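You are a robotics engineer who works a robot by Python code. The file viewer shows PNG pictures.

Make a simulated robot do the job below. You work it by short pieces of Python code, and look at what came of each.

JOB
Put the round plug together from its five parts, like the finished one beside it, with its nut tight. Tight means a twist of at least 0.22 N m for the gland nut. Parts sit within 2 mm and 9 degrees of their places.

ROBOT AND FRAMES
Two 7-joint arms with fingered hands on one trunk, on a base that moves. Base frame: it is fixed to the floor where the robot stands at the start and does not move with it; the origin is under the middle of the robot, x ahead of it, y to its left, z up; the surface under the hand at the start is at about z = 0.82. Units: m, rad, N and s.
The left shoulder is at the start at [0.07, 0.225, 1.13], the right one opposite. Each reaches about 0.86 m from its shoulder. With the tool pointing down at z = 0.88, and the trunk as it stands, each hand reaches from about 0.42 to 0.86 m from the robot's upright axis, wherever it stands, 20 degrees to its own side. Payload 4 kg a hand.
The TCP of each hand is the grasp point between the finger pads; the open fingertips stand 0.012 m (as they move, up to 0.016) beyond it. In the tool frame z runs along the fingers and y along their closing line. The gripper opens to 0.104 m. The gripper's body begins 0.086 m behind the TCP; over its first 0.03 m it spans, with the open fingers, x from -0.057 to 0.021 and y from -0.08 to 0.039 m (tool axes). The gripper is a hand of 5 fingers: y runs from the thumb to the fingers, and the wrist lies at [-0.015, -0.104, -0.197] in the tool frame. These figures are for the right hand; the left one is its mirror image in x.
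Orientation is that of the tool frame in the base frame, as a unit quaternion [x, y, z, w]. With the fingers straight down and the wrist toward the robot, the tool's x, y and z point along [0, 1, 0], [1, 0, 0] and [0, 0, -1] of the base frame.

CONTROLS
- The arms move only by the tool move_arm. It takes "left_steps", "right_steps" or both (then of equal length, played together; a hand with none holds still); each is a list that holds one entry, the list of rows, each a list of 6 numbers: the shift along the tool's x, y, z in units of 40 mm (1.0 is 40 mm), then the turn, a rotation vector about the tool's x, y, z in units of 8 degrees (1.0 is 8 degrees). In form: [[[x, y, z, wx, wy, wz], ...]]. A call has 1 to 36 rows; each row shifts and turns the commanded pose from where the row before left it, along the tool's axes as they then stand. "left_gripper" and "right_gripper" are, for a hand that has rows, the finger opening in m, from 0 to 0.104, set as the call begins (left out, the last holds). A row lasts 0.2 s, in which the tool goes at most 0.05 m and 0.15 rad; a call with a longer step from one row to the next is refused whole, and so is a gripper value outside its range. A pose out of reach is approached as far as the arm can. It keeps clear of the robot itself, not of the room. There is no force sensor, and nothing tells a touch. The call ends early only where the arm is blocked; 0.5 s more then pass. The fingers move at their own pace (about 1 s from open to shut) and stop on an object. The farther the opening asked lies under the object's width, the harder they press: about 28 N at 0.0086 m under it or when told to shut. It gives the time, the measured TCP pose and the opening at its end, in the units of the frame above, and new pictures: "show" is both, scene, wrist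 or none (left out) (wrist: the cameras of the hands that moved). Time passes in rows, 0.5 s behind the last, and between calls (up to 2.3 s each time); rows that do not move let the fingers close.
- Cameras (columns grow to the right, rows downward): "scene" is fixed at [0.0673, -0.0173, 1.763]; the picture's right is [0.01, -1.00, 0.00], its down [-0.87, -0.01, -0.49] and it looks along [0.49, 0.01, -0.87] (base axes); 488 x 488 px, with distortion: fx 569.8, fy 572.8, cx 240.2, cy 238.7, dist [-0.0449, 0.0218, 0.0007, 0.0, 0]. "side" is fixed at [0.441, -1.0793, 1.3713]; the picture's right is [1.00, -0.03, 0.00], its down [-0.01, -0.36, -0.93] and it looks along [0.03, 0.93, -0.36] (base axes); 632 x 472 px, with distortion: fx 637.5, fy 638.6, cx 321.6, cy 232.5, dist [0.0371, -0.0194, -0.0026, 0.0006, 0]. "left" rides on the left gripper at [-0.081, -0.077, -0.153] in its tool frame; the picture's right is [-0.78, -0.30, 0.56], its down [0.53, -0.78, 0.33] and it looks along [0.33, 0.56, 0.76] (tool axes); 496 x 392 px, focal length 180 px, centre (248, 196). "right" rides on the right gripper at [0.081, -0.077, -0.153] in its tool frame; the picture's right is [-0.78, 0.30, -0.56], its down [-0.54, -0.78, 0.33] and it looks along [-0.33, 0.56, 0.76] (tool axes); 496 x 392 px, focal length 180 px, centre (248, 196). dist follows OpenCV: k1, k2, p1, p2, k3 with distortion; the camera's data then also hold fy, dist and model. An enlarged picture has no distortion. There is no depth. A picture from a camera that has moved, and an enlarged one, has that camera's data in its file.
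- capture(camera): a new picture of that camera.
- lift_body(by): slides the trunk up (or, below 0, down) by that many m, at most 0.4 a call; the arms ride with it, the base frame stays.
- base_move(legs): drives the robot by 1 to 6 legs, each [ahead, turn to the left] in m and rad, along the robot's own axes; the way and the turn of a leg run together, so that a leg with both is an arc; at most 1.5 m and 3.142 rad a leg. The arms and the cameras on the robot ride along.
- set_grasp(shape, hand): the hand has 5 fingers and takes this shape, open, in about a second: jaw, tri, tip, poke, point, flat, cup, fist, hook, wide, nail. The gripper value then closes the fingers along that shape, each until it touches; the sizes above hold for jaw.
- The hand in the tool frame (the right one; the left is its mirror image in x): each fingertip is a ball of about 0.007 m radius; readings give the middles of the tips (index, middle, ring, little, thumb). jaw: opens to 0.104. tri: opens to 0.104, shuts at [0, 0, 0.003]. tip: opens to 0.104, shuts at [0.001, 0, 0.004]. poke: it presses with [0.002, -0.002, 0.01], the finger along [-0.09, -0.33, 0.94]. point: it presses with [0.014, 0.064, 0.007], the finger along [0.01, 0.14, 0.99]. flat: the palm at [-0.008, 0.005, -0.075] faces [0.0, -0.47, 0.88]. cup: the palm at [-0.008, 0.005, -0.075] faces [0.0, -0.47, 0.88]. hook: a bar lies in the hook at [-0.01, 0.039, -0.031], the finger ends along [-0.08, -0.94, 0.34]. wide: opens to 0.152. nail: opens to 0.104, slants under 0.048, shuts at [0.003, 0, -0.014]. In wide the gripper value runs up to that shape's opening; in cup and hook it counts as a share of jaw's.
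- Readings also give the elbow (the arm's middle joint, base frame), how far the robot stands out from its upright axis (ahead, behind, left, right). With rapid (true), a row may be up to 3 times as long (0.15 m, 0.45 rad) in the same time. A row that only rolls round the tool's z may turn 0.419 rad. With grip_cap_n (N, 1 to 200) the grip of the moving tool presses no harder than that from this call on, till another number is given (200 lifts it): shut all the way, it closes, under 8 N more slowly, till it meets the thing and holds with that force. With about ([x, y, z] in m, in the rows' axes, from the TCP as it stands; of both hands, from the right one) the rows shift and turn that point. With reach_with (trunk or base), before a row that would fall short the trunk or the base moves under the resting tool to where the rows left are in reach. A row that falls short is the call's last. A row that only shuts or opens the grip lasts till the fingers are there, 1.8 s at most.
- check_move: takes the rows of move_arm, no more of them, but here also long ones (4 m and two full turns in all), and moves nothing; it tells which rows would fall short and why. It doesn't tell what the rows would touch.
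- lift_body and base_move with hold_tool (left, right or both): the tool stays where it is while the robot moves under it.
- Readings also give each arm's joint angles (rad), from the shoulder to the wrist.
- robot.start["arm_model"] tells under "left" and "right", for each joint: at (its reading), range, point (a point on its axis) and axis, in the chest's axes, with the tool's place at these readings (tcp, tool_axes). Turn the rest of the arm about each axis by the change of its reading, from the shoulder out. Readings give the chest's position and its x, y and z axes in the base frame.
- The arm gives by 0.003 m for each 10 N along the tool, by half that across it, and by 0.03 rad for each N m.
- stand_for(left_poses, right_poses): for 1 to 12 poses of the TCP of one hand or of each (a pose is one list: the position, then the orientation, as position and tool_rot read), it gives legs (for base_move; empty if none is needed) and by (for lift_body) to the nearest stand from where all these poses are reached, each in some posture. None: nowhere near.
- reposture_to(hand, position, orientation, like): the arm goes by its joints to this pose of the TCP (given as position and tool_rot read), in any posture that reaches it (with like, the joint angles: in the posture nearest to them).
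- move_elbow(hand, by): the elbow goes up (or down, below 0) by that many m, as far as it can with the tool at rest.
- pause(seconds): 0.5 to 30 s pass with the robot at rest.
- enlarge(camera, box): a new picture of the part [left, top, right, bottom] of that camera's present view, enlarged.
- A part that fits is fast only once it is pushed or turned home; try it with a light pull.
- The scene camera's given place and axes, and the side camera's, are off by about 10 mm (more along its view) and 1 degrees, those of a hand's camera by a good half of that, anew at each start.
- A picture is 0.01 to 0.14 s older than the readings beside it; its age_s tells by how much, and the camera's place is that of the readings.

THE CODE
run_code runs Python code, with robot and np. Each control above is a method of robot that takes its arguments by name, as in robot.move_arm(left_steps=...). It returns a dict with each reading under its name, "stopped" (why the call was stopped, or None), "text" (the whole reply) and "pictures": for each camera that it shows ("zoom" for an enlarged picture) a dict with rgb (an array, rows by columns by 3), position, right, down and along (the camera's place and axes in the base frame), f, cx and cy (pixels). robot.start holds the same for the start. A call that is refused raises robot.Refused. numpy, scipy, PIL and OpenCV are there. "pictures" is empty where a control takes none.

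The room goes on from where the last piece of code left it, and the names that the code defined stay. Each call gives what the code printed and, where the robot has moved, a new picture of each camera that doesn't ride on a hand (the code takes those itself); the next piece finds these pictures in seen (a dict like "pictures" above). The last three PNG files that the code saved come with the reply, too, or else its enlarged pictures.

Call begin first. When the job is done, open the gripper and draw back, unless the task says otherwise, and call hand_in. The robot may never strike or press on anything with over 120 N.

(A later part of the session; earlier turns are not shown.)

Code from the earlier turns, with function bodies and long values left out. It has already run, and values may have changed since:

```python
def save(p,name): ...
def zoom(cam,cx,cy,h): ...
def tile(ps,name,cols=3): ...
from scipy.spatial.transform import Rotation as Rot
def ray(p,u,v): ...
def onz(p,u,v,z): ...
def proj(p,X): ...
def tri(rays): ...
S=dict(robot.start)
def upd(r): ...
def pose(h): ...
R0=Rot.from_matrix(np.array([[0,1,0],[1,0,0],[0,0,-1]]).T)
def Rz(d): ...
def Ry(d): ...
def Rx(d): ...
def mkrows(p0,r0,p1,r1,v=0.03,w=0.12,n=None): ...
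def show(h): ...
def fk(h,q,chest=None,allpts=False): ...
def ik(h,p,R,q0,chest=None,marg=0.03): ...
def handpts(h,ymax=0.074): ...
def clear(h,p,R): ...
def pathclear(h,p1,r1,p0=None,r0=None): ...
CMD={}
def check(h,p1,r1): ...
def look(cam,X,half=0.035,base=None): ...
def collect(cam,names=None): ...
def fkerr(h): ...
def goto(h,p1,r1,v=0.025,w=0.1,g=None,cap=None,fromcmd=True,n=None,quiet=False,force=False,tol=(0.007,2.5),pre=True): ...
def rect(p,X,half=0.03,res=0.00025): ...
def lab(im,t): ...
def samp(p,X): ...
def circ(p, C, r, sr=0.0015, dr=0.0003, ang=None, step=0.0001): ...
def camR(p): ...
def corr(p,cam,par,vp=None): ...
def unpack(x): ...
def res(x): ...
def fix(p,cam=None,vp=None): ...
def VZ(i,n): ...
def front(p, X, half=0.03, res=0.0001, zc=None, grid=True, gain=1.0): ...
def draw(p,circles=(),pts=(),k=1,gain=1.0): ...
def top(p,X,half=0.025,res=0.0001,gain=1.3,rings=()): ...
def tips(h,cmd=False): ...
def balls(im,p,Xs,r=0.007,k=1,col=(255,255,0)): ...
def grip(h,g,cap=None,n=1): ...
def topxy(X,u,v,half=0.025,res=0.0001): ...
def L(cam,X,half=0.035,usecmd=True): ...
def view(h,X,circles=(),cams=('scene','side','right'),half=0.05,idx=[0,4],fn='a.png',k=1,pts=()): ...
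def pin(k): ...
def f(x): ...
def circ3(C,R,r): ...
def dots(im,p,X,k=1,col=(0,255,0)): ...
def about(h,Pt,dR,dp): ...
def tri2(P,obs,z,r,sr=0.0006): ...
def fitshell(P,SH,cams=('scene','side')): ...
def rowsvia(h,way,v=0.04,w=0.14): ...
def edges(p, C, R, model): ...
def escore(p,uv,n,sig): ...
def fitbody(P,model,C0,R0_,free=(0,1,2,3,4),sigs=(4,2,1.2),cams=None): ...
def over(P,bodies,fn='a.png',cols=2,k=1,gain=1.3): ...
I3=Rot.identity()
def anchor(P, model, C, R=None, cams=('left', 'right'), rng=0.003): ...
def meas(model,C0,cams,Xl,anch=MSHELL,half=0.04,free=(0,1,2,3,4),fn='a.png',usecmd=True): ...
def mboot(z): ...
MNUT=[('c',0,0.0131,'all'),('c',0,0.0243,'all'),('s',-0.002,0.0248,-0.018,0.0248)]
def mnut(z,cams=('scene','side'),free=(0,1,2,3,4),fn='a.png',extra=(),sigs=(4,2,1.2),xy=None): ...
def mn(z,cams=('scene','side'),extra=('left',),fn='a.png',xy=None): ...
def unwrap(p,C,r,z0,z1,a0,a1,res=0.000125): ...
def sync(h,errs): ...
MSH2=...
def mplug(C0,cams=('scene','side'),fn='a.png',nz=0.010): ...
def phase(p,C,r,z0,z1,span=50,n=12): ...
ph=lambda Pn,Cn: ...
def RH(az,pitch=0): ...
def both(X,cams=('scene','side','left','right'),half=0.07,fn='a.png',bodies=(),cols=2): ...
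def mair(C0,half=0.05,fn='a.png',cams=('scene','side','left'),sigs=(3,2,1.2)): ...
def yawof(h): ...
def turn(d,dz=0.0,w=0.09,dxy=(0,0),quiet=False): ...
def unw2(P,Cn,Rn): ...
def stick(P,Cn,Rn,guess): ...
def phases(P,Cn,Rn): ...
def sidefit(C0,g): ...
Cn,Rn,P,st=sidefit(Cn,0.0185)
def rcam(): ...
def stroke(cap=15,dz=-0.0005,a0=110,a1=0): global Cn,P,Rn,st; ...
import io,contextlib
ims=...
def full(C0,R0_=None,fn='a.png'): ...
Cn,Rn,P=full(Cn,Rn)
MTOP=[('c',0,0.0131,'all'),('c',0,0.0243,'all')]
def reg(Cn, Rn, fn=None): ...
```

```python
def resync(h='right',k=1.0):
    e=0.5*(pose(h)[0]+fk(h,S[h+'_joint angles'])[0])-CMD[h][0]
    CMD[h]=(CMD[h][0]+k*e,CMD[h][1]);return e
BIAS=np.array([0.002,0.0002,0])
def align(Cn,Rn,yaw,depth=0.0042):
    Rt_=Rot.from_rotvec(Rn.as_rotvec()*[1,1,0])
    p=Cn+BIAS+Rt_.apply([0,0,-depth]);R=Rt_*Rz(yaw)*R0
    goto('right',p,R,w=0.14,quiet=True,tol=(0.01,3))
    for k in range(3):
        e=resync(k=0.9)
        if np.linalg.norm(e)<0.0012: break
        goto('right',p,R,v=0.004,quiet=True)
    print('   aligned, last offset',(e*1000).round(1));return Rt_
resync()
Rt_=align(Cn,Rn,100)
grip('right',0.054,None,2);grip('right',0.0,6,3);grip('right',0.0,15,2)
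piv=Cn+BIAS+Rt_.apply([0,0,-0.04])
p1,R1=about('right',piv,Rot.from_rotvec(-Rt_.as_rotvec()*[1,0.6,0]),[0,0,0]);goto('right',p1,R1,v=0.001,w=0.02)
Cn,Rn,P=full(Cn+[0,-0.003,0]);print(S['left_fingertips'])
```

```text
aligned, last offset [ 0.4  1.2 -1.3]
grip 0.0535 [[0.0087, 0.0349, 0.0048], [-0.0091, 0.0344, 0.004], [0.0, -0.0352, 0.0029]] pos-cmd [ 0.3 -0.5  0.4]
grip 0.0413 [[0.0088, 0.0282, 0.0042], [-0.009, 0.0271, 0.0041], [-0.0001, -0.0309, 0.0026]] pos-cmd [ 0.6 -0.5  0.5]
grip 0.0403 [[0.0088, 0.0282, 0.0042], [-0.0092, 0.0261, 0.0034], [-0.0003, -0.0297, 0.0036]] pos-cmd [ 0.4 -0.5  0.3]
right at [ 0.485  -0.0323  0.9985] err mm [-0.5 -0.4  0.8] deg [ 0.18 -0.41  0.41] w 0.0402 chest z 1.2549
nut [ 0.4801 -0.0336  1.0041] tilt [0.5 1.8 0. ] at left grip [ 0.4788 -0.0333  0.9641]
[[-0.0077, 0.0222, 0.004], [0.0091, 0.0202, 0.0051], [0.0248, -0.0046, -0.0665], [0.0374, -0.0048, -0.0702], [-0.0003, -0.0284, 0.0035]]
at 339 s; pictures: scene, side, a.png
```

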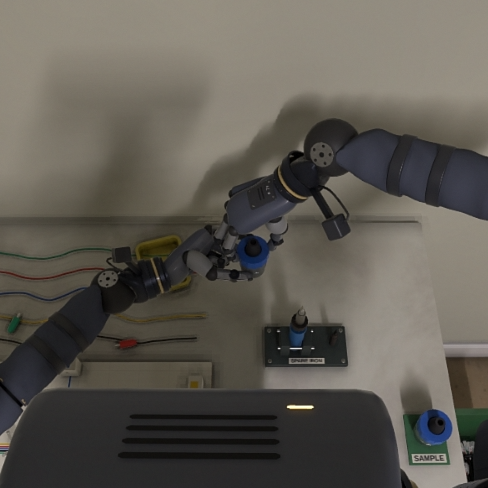

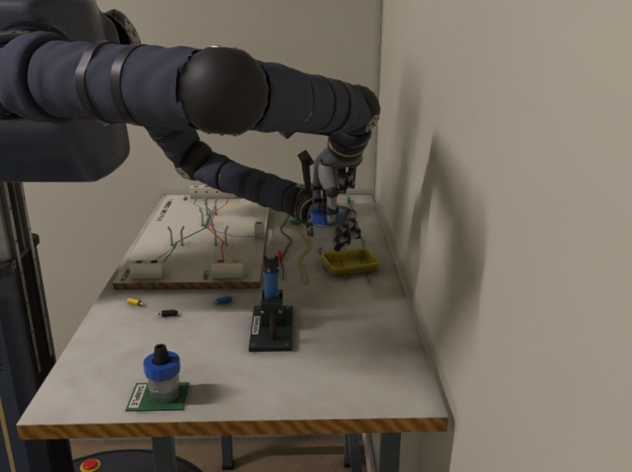

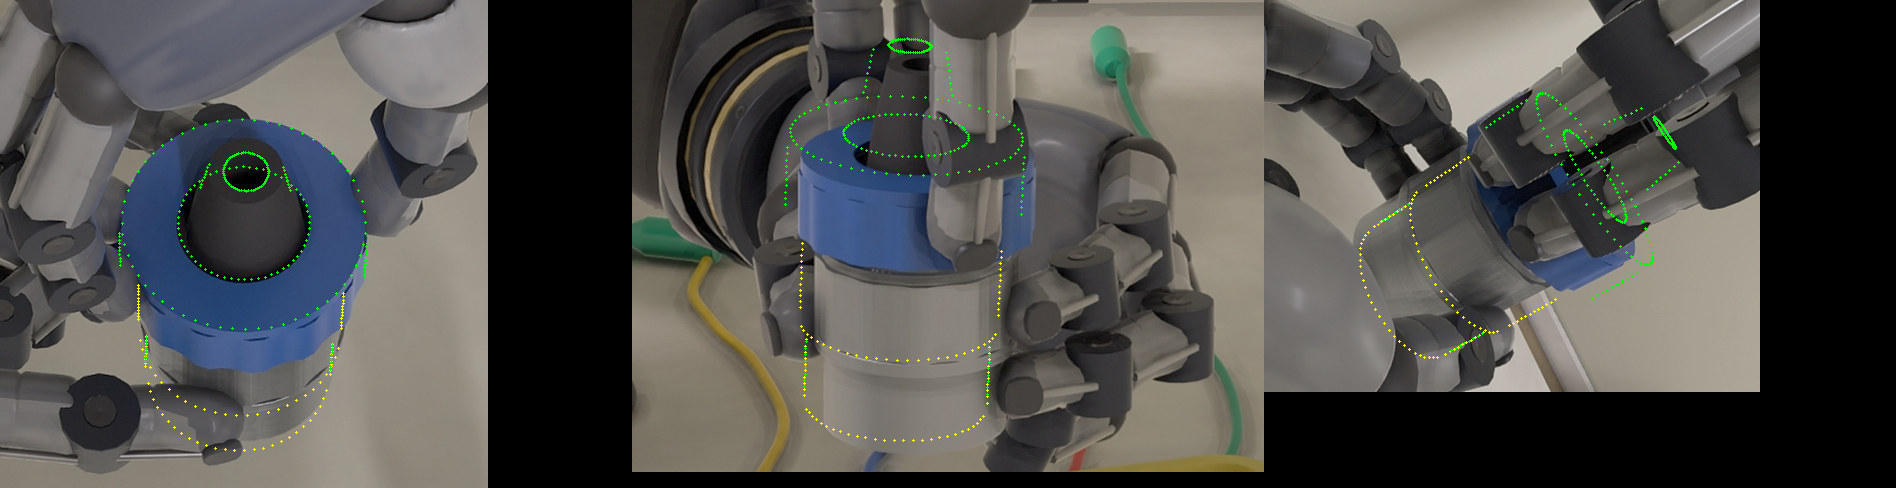

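```python
def full(C0,R0_=None,fn='a.png',cams=('scene','side','left')):
    P={c:L(c,np.array(C0)-[0,0,0.018],0.05) for c in cams};R=R0_ or I3
    M=MNUT+[('c',st,0.0044,'all'),('s',st,0.0074,st-0.012,0.0095),('s',-0.046,0.0195,-0.059,0.0195),('c',-0.018,0.0245,'near')]
    cs=('scene','side');sc_=lambda C,R,sg:sum(escore(P[c],*edges(P[c],C,R,M),sg) for c in cs)
    g=np.arange(-0.004,0.0041,0.001)
    cand=sorted(((sc_(np.array(C0)+[a,b,c],R,2.5),a,b,c) for a in g for b in g for c in g),reverse=True)[:4]
    best=None
    for _,a,b,c in cand:
        C,R2=fitbody(P,M,np.array(C0)+[a,b,c],R,sigs=(2,1.2),cams=cs);s=sc_(C,R2,1.2)
        if best is None or s>best[0]: best=(s,C,R2)
    _,C,R=best
    print('   nut',C,'tilt',R.as_rotvec(degrees=True).round(1),'at left grip',C+R.apply([0,0,-0.04]))
    over(P,[(MSH2,C+R.apply([0,0,st-0.028]),R),(M,C,R)],fn,cols=3,gain=1.4);return C,R,P
Cn,Rn,P=full([0.483,-0.033,1.001])
```

```text
nut [ 0.4826 -0.0337  0.9999] tilt [0.3 1.7 0. ] at left grip [ 0.4814 -0.0335  0.96  ]
at 339 s; pictures: a.png
```

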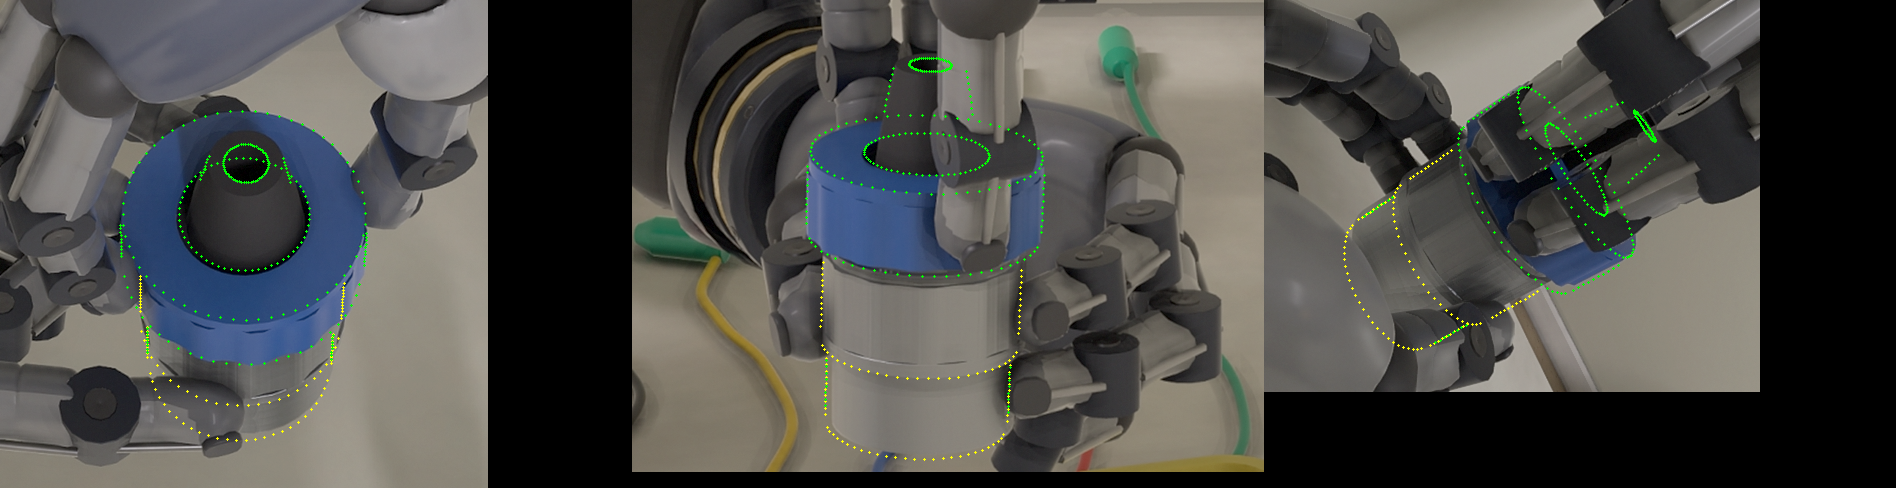

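```python
def spin(d,dz=0.0,w=0.1,quiet=False,tol=(0.008,3)):
    p,R=CMD['right'];ax=-R.apply([0,0,1]);c=p+R.apply([0,0.0002,0])
    p1,R1=about('right',c,Rot.from_rotvec(ax*np.radians(d)),ax*dz);return goto('right',p1,R1,w=w,quiet=quiet,tol=tol)
def stickout():
    global st
    Ps={'side':L('side',Cn-[0,0,0.018],0.048)}
    C,R=fitbody(Ps,MNUT,Cn,Rn,free=(0,2),sigs=(3,2,1.2));C,R=fitbody(Ps,MNUT,C,R,free=(0,2,3,4),sigs=(1.2,))
    st=stick(Ps,C,R,st);print('   boot stands out %.2f mm'%(st*1000),'tilt',R.as_rotvec(degrees=True).round(1),'left w',S['left_gripper_width'])
    return unw2(Ps,C,R)
def quietly(f,*a,**k):
    with contextlib.redirect_stdout(io.StringIO()): return f(*a,**k)
def finish_stroke(d=-100):
    global Cn,Rn,P
    i0=rcam();spin(d,d/360*0.0015);i1=rcam()
    quietly(grip,'right',0.064,None,3)
    u=stickout()
    spin(105-yawof('right'),0,w=0.14,quiet=True,tol=(0.012,3));resync()
    Cn,Rn,P=full(Cn,Rn,fn='b.png')
    return [i0,i1,u]
def take(cap=15,yaw=105,depth=0.003):
    align(Cn,Rn,yaw,depth)
    quietly(grip,'right',0.054,None,2);quietly(grip,'right',0.0,6,3);quietly(grip,'right',0.0,cap,2)
ims=finish_stroke(-95)
take();ims+=finish_stroke()
tile(ims,'a.png',3)
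```

```text
right at [ 0.485  -0.0326  0.9986] err mm [-0.2 -0.9  1.3] deg [ 0.21 -0.26  0.23] w 0.0398 chest z 1.254
   boot stands out 21.55 mm tilt [-2.3  4.  -0. ] left w 0.0278
   nut [ 0.4836 -0.0306  0.9975] tilt [-2.7  1.1 -0. ] at left grip [ 0.4829 -0.0325  0.9576]
   aligned, last offset [ 0.5  0.1 -0.1]
right at [ 0.4859 -0.0294  0.994 ] err mm [ 0.1  0.9 -0. ] deg [ 0.07 -0.05  0.19] w 0.0401 chest z 1.2554
   boot stands out 19.15 mm tilt [-3.1  1.8 -0. ] left w 0.0268
   nut [ 0.4839 -0.0307  0.9992] tilt [-4.3  0.3 -0.1] at left grip [ 0.4837 -0.0337  0.9593]
at 362 s; pictures: scene, side, b.png, a.png
```

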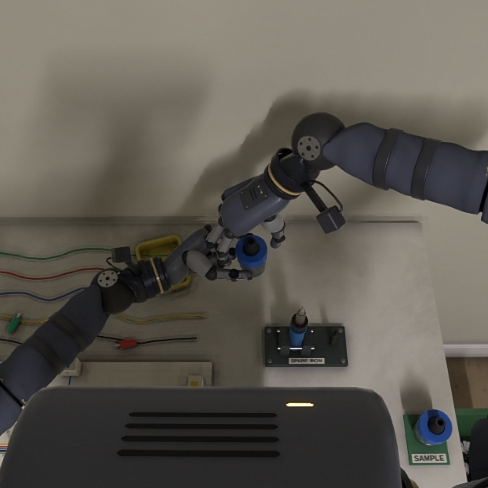

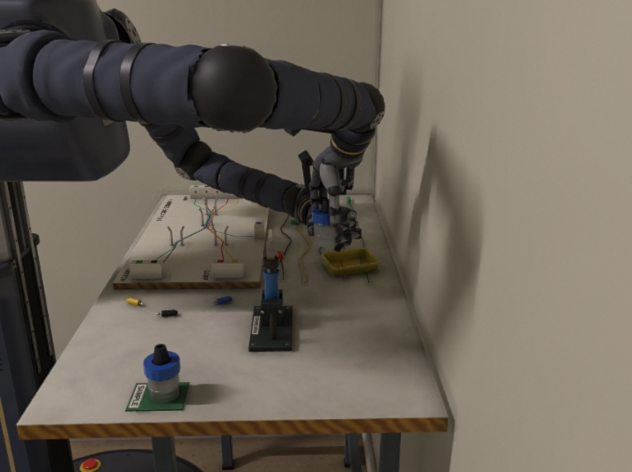

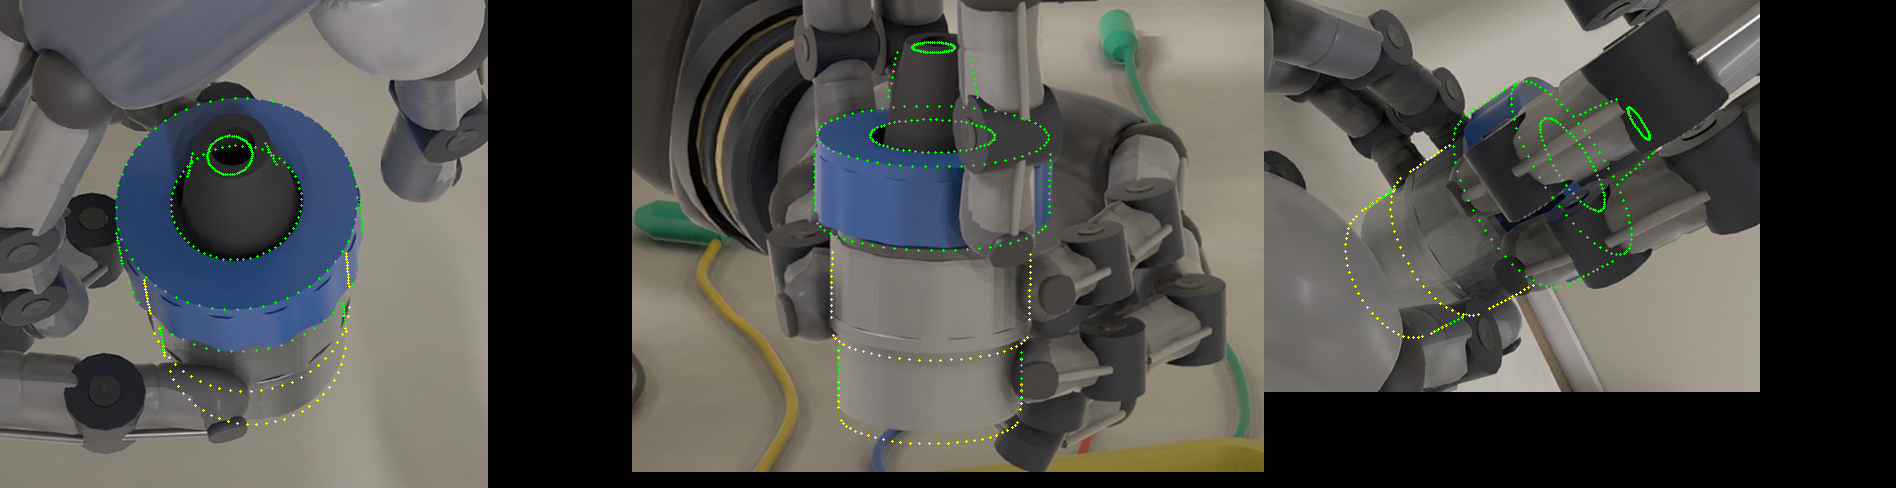

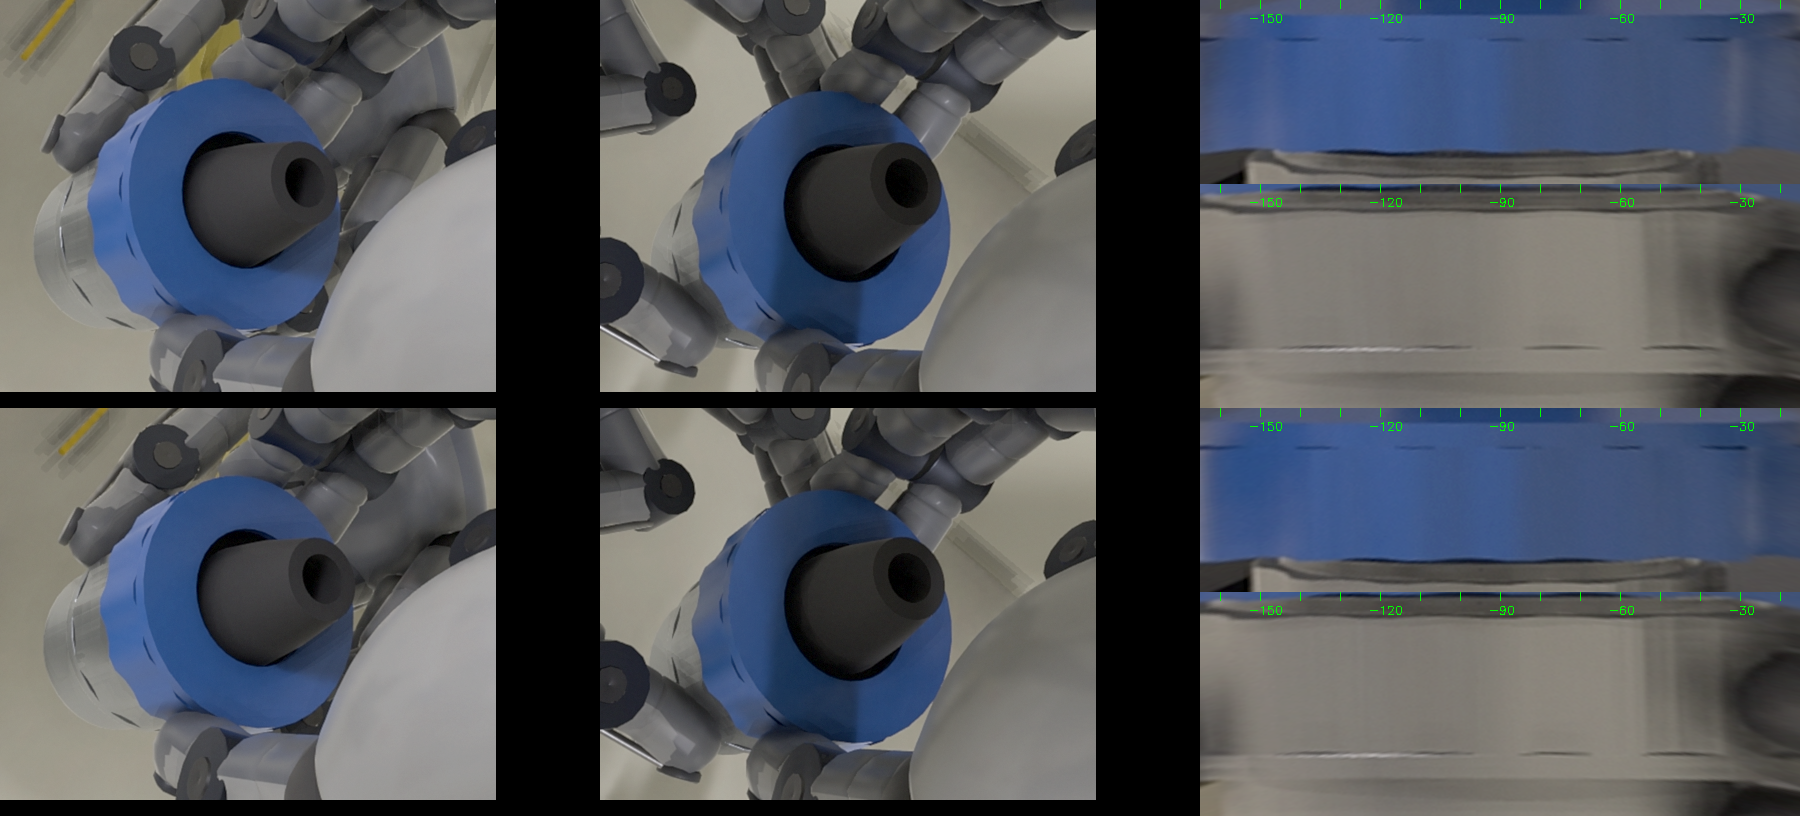

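```python
st=0.0205
def spin(d,dz=0.0,w=0.1,quiet=False,tol=(0.008,3),dp=(0,0,0)):
    p,R=CMD['right'];ax=-R.apply([0,0,1]);c=p+R.apply([0,0.0002,0])
    p1,R1=about('right',c,Rot.from_rotvec(ax*np.radians(d)),ax*dz+np.array(dp));return goto('right',p1,R1,w=w,quiet=quiet,tol=tol)
def stickout():
    Ps={'side':L('side',Cn-[0,0,0.018],0.048)};best=None
    M=MNUT+[('c',-0.018,0.0245,'near')]
    for dx in (-0.001,0.001):
      for dz in (-0.002,0,0.002):
        C,R=fitbody(Ps,M,Cn+[dx,0,dz],I3,free=(0,2,3,4),sigs=(2.5,1.2));s=escore(Ps['side'],*edges(Ps['side'],C,R,M),1.2)
        if best is None or s>best[0]: best=(s,C,R)
    _,C,R=best;u=unw2(Ps,C,R);g=u[325:385,160:540].astype(float).mean(-1);prof=np.abs(g-np.median(g,0)).clip(0,40);d=(np.median(g,0)-g).clip(0,None).mean(1)
    print('   band marks at px',325+int(np.argmax(d)),'tilt',R.as_rotvec(degrees=True).round(1),'left w',S['left_gripper_width']);return u
def take(cap=15,yaw=105,depth=0.003):
    Rt_=align(Cn,Rn,yaw,depth)
    quietly(grip,'right',0.054,None,2);quietly(grip,'right',0.0,6,3);quietly(grip,'right',0.0,cap,2)
    piv=Cn+BIAS+Rt_.apply([0,0,-0.038])
    p1,R1=about('right',piv,Rot.from_rotvec(-Rt_.as_rotvec()*[0.9,0.3,0]),[0,0,0]);goto('right',p1,R1,v=0.001,w=0.02,quiet=True)
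def finish_stroke(d=-100):
    global Cn,Rn,P,st
    i0=rcam();spin(d,d/360*0.0015,dp=(0,0.0016*d/100,0));i1=rcam();st=min(st-d/360*0.0015,0.022)
    quietly(grip,'right',0.064,None,3)
    Cn=np.array([Cn[0],-0.033,Cn[2]]);u=stickout()
    spin(105-yawof('right'),0,w=0.14,quiet=True,tol=(0.012,3));resync()
    Cn,Rn,P=full(Cn,I3,fn='b.png')
    return [i0,i1,u]
ims=[]
for k in range(2):
    take();ims+=finish_stroke()
tile(ims,'a.png',3)
```

```text
aligned, last offset [-0.  -0.3 -0.7]
right at [ 0.4857 -0.0355  0.996 ] err mm [ 0.1 -0.8  0.7] deg [ 0.01 -0.01 -0.23] w 0.0403 chest z 1.2579
   band marks at px 370 tilt [-2.8  0.8  0. ] left w 0.0268
   nut [ 0.4855 -0.0309  1.0002] tilt [-2.3  2.1  0. ] at left grip [ 0.4841 -0.0325  0.9602]
   aligned, last offset [-0.7 -0.6  0.2]
right at [ 0.4865 -0.0334  0.9978] err mm [0.4 0.6 0.8] deg [ 0.08  0.08 -0.41] w 0.0407 chest z 1.257
   band marks at px 365 tilt [-4.6  1.   0. ] left w 0.0269
   nut [ 0.4859 -0.0327  0.9987] tilt [-0.4  4.7  0. ] at left grip [ 0.4826 -0.0329  0.9589]
at 390 s; pictures: scene, side, b.png, a.png
```

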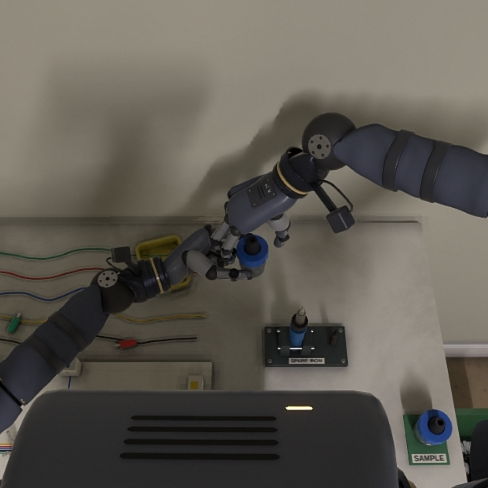

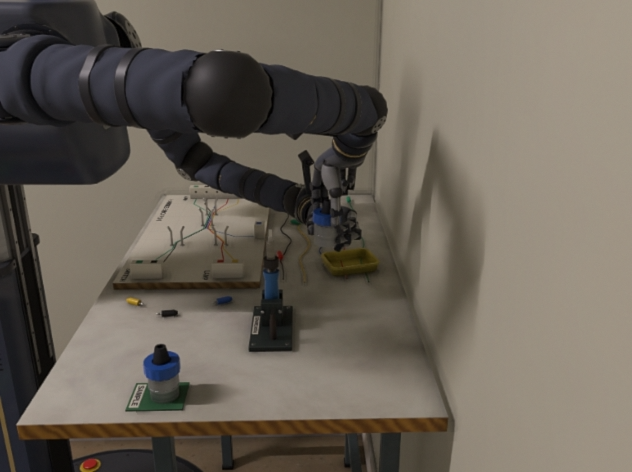

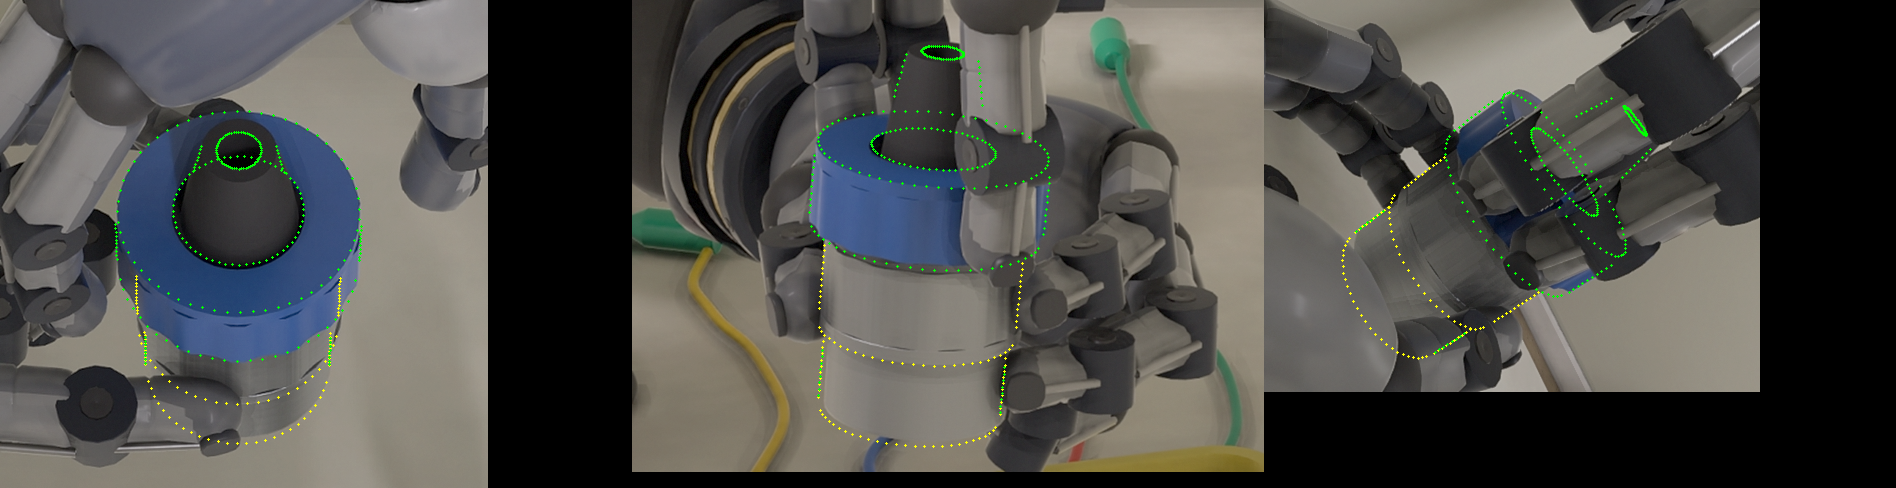

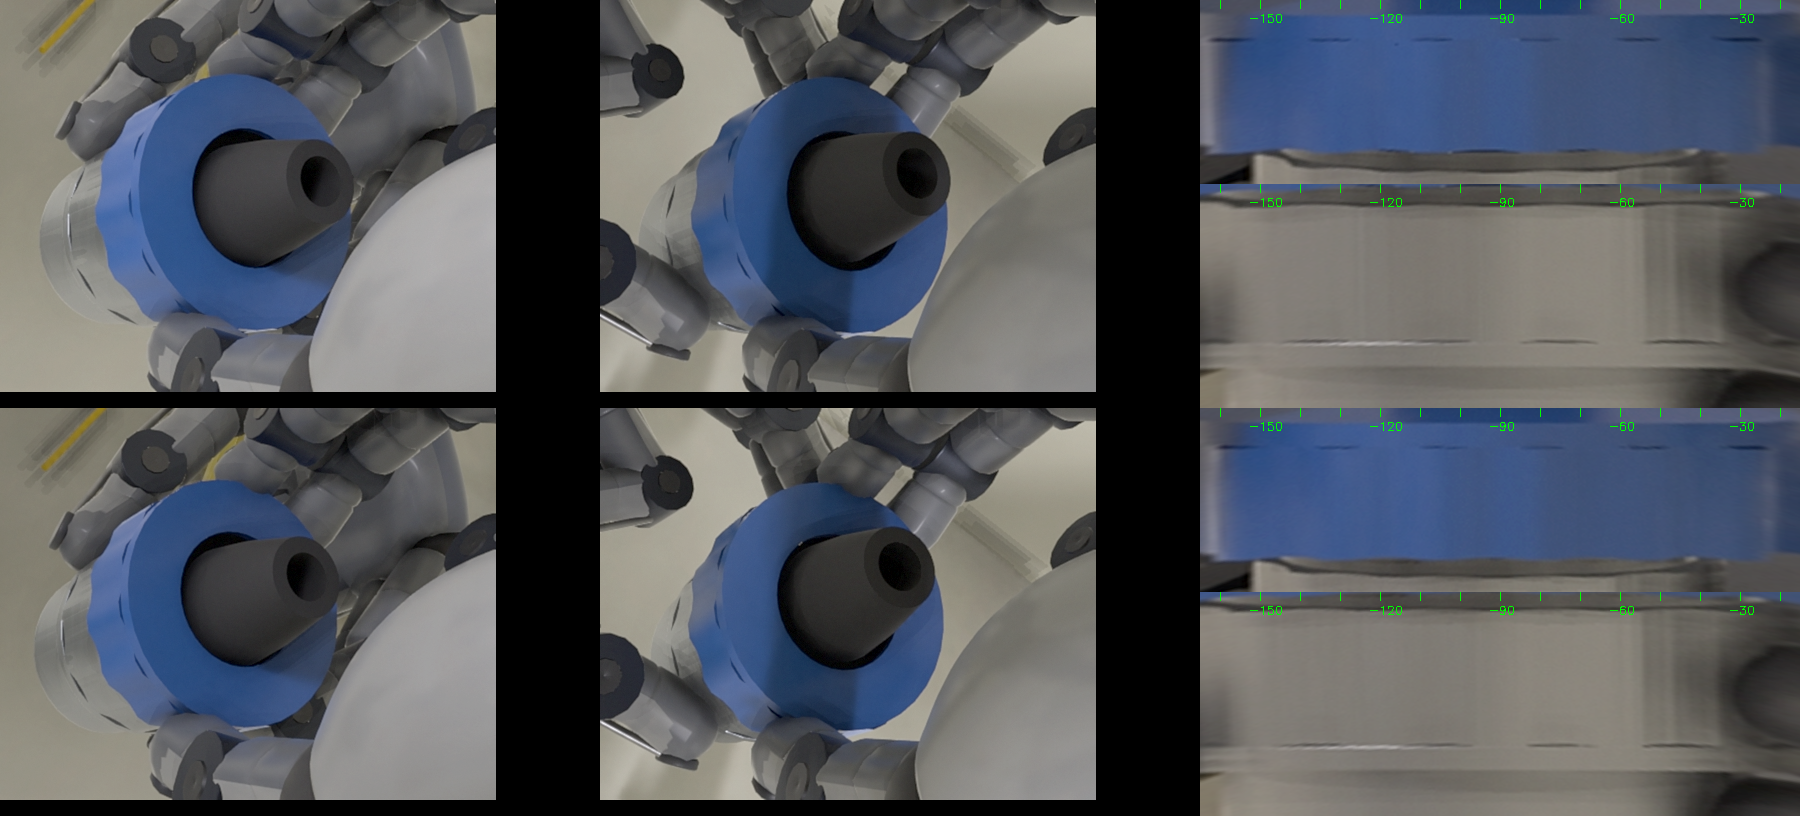

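```python
def track(C0):
    Ps={'side':L('side',np.array(C0)-[0,0,0.018],0.048)};best=None
    M=MNUT+[('c',-0.018,0.0245,'near'),('s',-0.046,0.0195,-0.057,0.0195)]
    for dx in (-0.001,0.001):
      for dz in (-0.0015,0,0.0015):
        C,R=fitbody(Ps,M,np.array(C0)+[dx,0,dz],I3,free=(0,2,3,4),sigs=(2.5,1.2));s=escore(Ps['side'],*edges(Ps['side'],C,R,M),1.2)
        if best is None or s>best[0]: best=(s,C,R)
    _,C,R=best;u=unw2(Ps,C,R);g=u.astype(float).mean(-1);a=np.radians(-165+np.arange(g.shape[1])/4)
    def ph(r0,r1,n,mask):
        b=g[r0:r1];d=(np.median(b,0)-b.min(0));m=mask;d=d[m]-d[m].mean();return np.degrees(np.angle((d*np.exp(1j*n*a[m])).sum()))/n%(360/n)
    blue=(u[30:50,:,2].astype(float)-u[30:50,:,0]).min(0)>25;blue=np.convolve(blue,np.ones(21),'same')>20.5
    m=(a>np.radians(-140))&(a<np.radians(-38))
    pn=ph(33,47,14,blue&m);ps=ph(326,350,12,(a>np.radians(-120))&(a<np.radians(-38)))
    return C,R,pn,ps,u
def steps(n,d=-20):
    global Cn
    out=[];C,R,pn,ps,u=track([Cn[0],-0.033,Cn[2]]);out.append(lab(u,'yaw %.0f'%yawof('right')));print('start nut %.1f shell %.1f'%(pn,ps))
    for k in range(n):
        spin(d,d/360*0.001,w=0.06,quiet=True,dp=(0,0.0016*d/100,0),tol=(0.008,4))
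        e=np.degrees((pose('right')[1]*CMD['right'][1].inv()).as_rotvec());el=np.degrees((pose('left')[1]*CMD['left'][1].inv()).as_rotvec())
        C,R,pn2,ps2,u=track(C);out.append(lab(u,'yaw %.0f'%yawof('right')))
        dn=(pn2-pn-3)%(360/14)-360/14+3;ds=(ps2-ps+15)%30-15;pn,ps=pn2,ps2
        print('yaw %.0f  nut turned %.1f  shell turned %.1f  right lag %.2f left yaw %.2f'%(yawof('right'),dn,ds,e[2],el[2]),'tilt',R.as_rotvec(degrees=True).round(1),'w',S['right_gripper_width'],S['left_gripper_width'])
        if abs(ds)>6 or np.linalg.norm(R.as_rotvec(degrees=True))>9: break
        if dn-ds>d*0.4: break
    return out
Rn=Rot.from_rotvec([-1.5,2,0],degrees=True);Cn=np.array([0.4852,-0.0325,0.9992])
take(15)
o=steps(5);tile(o,'a.png',3)
```

```text
aligned, last offset [ 0.8  0.6 -0.1]
start nut 24.9 shell 15.6
yaw 85  nut turned -19.4  shell turned -0.1  right lag 0.39 left yaw 0.08 tilt [-2.6 -0.6  0. ] w 0.0401 0.0276
yaw 65  nut turned -21.4  shell turned -0.4  right lag 0.16 left yaw 0.08 tilt [-3.4  0.5  0. ] w 0.0402 0.0276
yaw 45  nut turned -20.6  shell turned -0.9  right lag -0.04 left yaw 0.08 tilt [-5.1  0.4  0. ] w 0.0399 0.0273
yaw 25  nut turned -18.7  shell turned -0.5  right lag 0.05 left yaw 0.08 tilt [-7.1  1.1  0. ] w 0.0397 0.0273
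yaw 5  nut turned -18.8  shell turned 0.5  right lag -0.07 left yaw 0.14 tilt [-8.  3.  0.] w 0.0397 0.0273
at 403 s; pictures: scene, side, a.png
```

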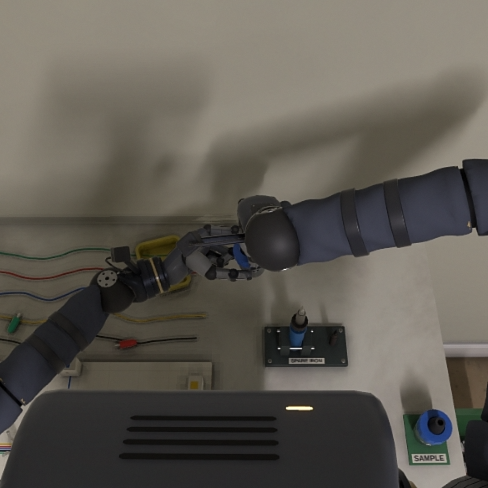

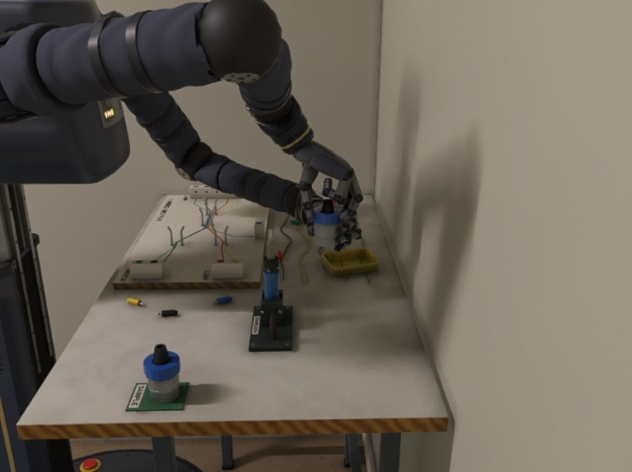

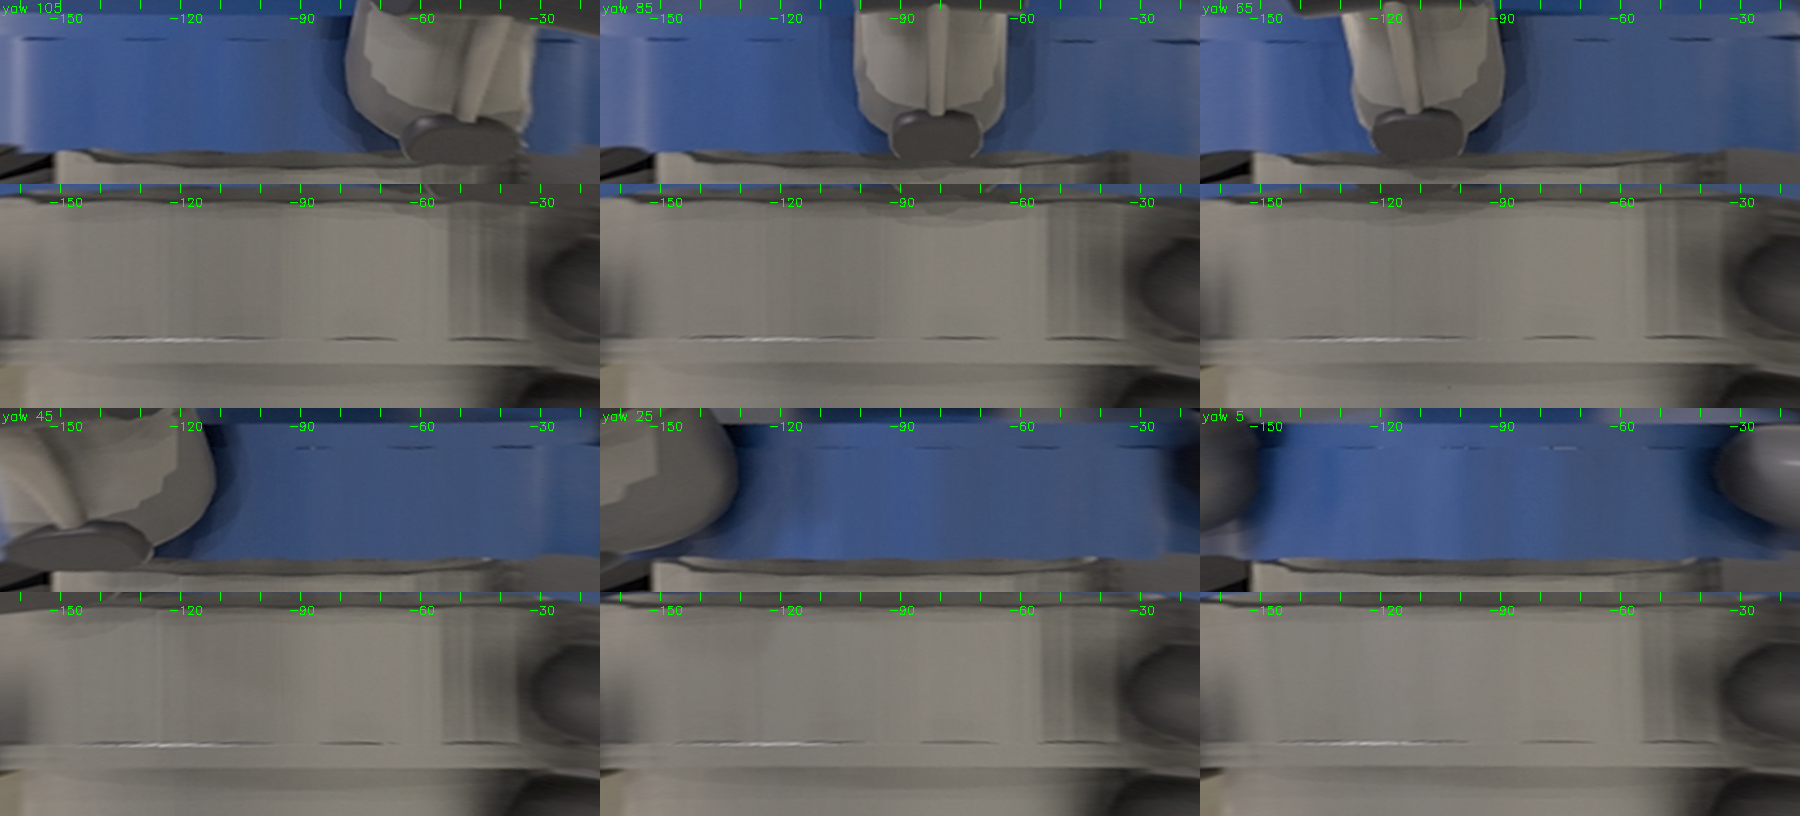

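```python
P=both(Cn-[0,0,0.02],cams=('side','left','right'),half=0.055,cols=3);show('right');print(S['left_fingertips'],S['right_fingertips'],CMD['right'][0],(CMD['right'][1]*Rz(-yawof('right')*0)*R0.inv()).as_euler('zyx',degrees=True))
```

```text
right [ 0.4861 -0.0321  0.9957] rot vs R0 [0.2248 1.45   4.9468] w 0.0397 q [1.798, 0.424, -2.0, 2.059, 0.937, -1.213, 1.751] t 403.4
[[-0.0077, 0.022, 0.0041], [0.0091, 0.0215, 0.0041], [0.0248, -0.0046, -0.0665], [0.0374, -0.0048, -0.0702], [-0.0013, -0.0283, 0.0034]] [[0.0094, 0.0281, 0.0048], [-0.0097, 0.0245, 0.0036], [-0.0252, -0.0056, -0.065], [-0.0371, -0.0066, -0.0701], [-0.0007, -0.0288, 0.003]] [ 0.4872 -0.0341  0.9959] [ 5.0175  1.3998 -0.1503]
at 403 s; pictures: a.png
```

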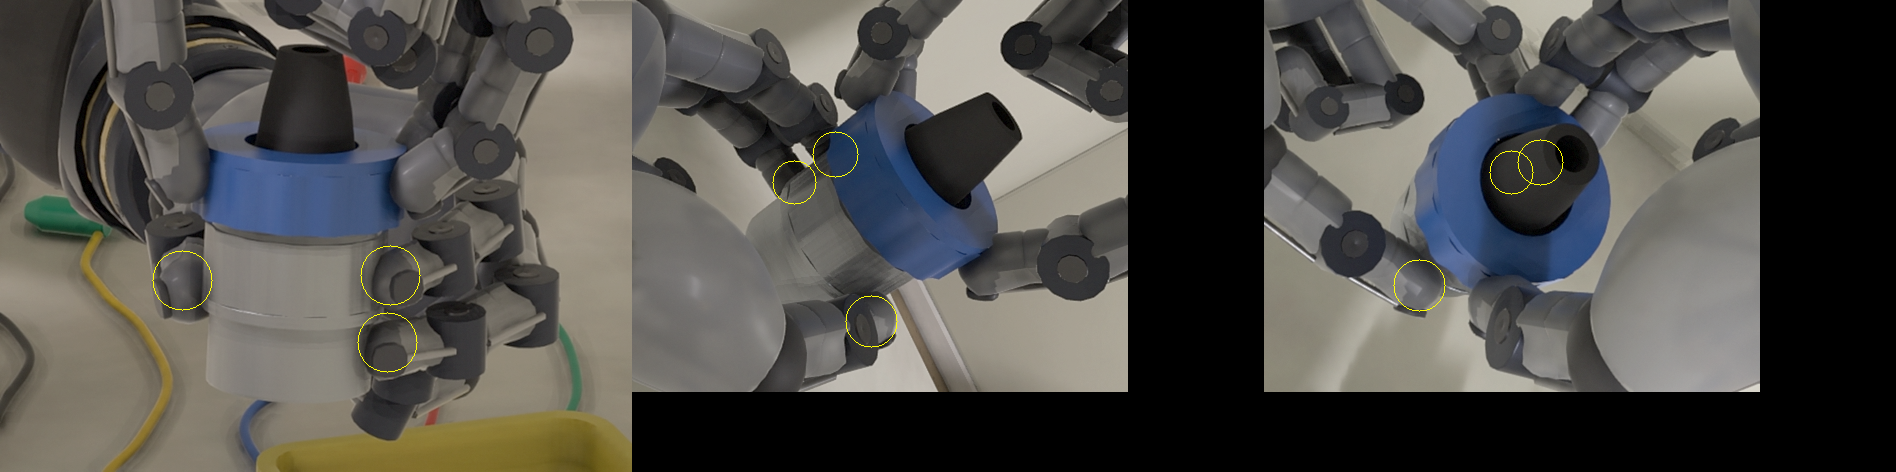

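```python
st=0.0218
MALL=MNUT+[('c',st,0.0044,'all'),('c',st,0.0074,'far'),('s',st,0.0074,st-0.015,0.010),('s',-0.021,0.021,-0.039,0.021),('s',-0.043,0.0195,-0.057,0.0195),('c',-0.018,0.0245,'near'),('c',-0.0578,0.0193,'near')]
def full2(C0,R,cs=('side','left'),fn='a.png',rng=0.005):
    P={c:L(c,np.array(C0)-[0,0,0.018],0.05) for c in set(cs)|{'side','left'}};M=MALL
    sc_=lambda C,R,sg:sum(escore(P[c],*edges(P[c],C,R,M),sg) for c in cs)
    g=np.arange(-rng,rng+1e-4,0.00125)
    cand=sorted(((sc_(np.array(C0)+[a,b,c],R,3),a,b,c) for a in g for b in g for c in g),reverse=True)[:5];best=None
    for _,a,b,c in cand:
        C,R2=fitbody(P,M,np.array(C0)+[a,b,c],R,sigs=(3,2,1.2),cams=cs);s=sc_(C,R2,1.2)
        if best is None or s>best[0]: best=(s,C,R2)
    _,C,R=best;G=C+R.apply([0,0,-0.038])
    print('   nut',C,'tilt',R.as_rotvec(degrees=True).round(1),'at left grip',G,'in left tool mm',(CMD['left'][1].inv().apply(G-CMD['left'][0])*1000).round(1))
    over(P,[(M,C,R)],fn,cols=len(P),gain=1.4);return C,R,P
Cn,Rn,P=full2([0.485,-0.031,0.999],Rot.from_rotvec([-8,2,0],degrees=True))
```

```text
nut [ 0.4862 -0.0315  0.9985] tilt [-7.7  3.6  0.1] at left grip [ 0.4838 -0.0366  0.9609] in left tool mm [ 0.1 -0.7  5.9]
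at 403 s; pictures: a.png
```

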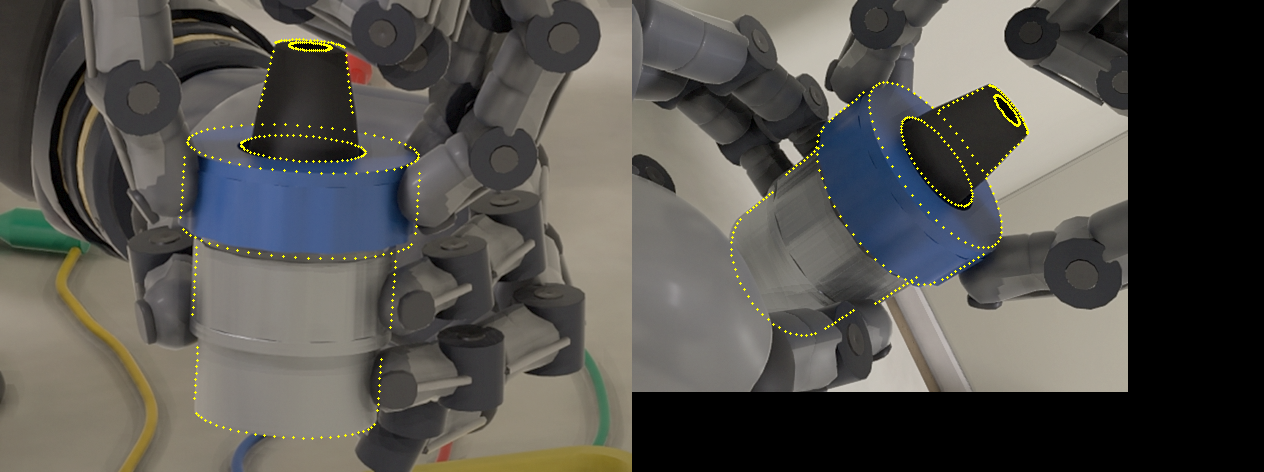

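```python
quietly(grip,'right',0.066,None,3)
Cn,Rn,P=full2(Cn,Rn,rng=0.0025)
resync();align(Cn+[0,0,0.002],Rn,10,0.003)
spin(100,0,w=0.14,quiet=True,tol=(0.012,3));resync()
Cn,Rn,P=full2(Cn,Rn,cs=('side','scene','left'),rng=0.0025)
Rt_=align(Cn,Rn,110,0.0035)
quietly(grip,'right',0.054,None,2);quietly(grip,'right',0.0,6,3);grip('right',0.0,18,2)
Cn,Rn,P=full2(Cn,Rn,cs=('side','scene','left'),rng=0.0025)
```

```text
nut [ 0.4837 -0.0345  0.9988] tilt [-3.7  1.   0.1] at left grip [ 0.4831 -0.0369  0.9608] in left tool mm [ 0.2 -1.4  6.4]
   aligned, last offset [ 0.1  0.4 -0.4]
   nut [ 0.4819 -0.0301  0.9964] tilt [-4.3 -1.7 -0. ] at left grip [ 0.483  -0.033   0.9586] in left tool mm [ 2.5 -2.5  2.7]
   aligned, last offset [-0.2  1.  -0.6]
grip 0.0394 [[0.0088, 0.0253, 0.0036], [-0.0098, 0.0262, 0.0035], [-0.0002, -0.0301, 0.0025]] pos-cmd [-0.1 -0.4 -0.3]
   nut [ 0.4843 -0.031   0.9976] tilt [-3.2  1.5  0.1] at left grip [ 0.4833 -0.0331  0.9597] in left tool mm [ 1.4 -2.2  2.6]
at 415 s; pictures: scene, side, a.png
```

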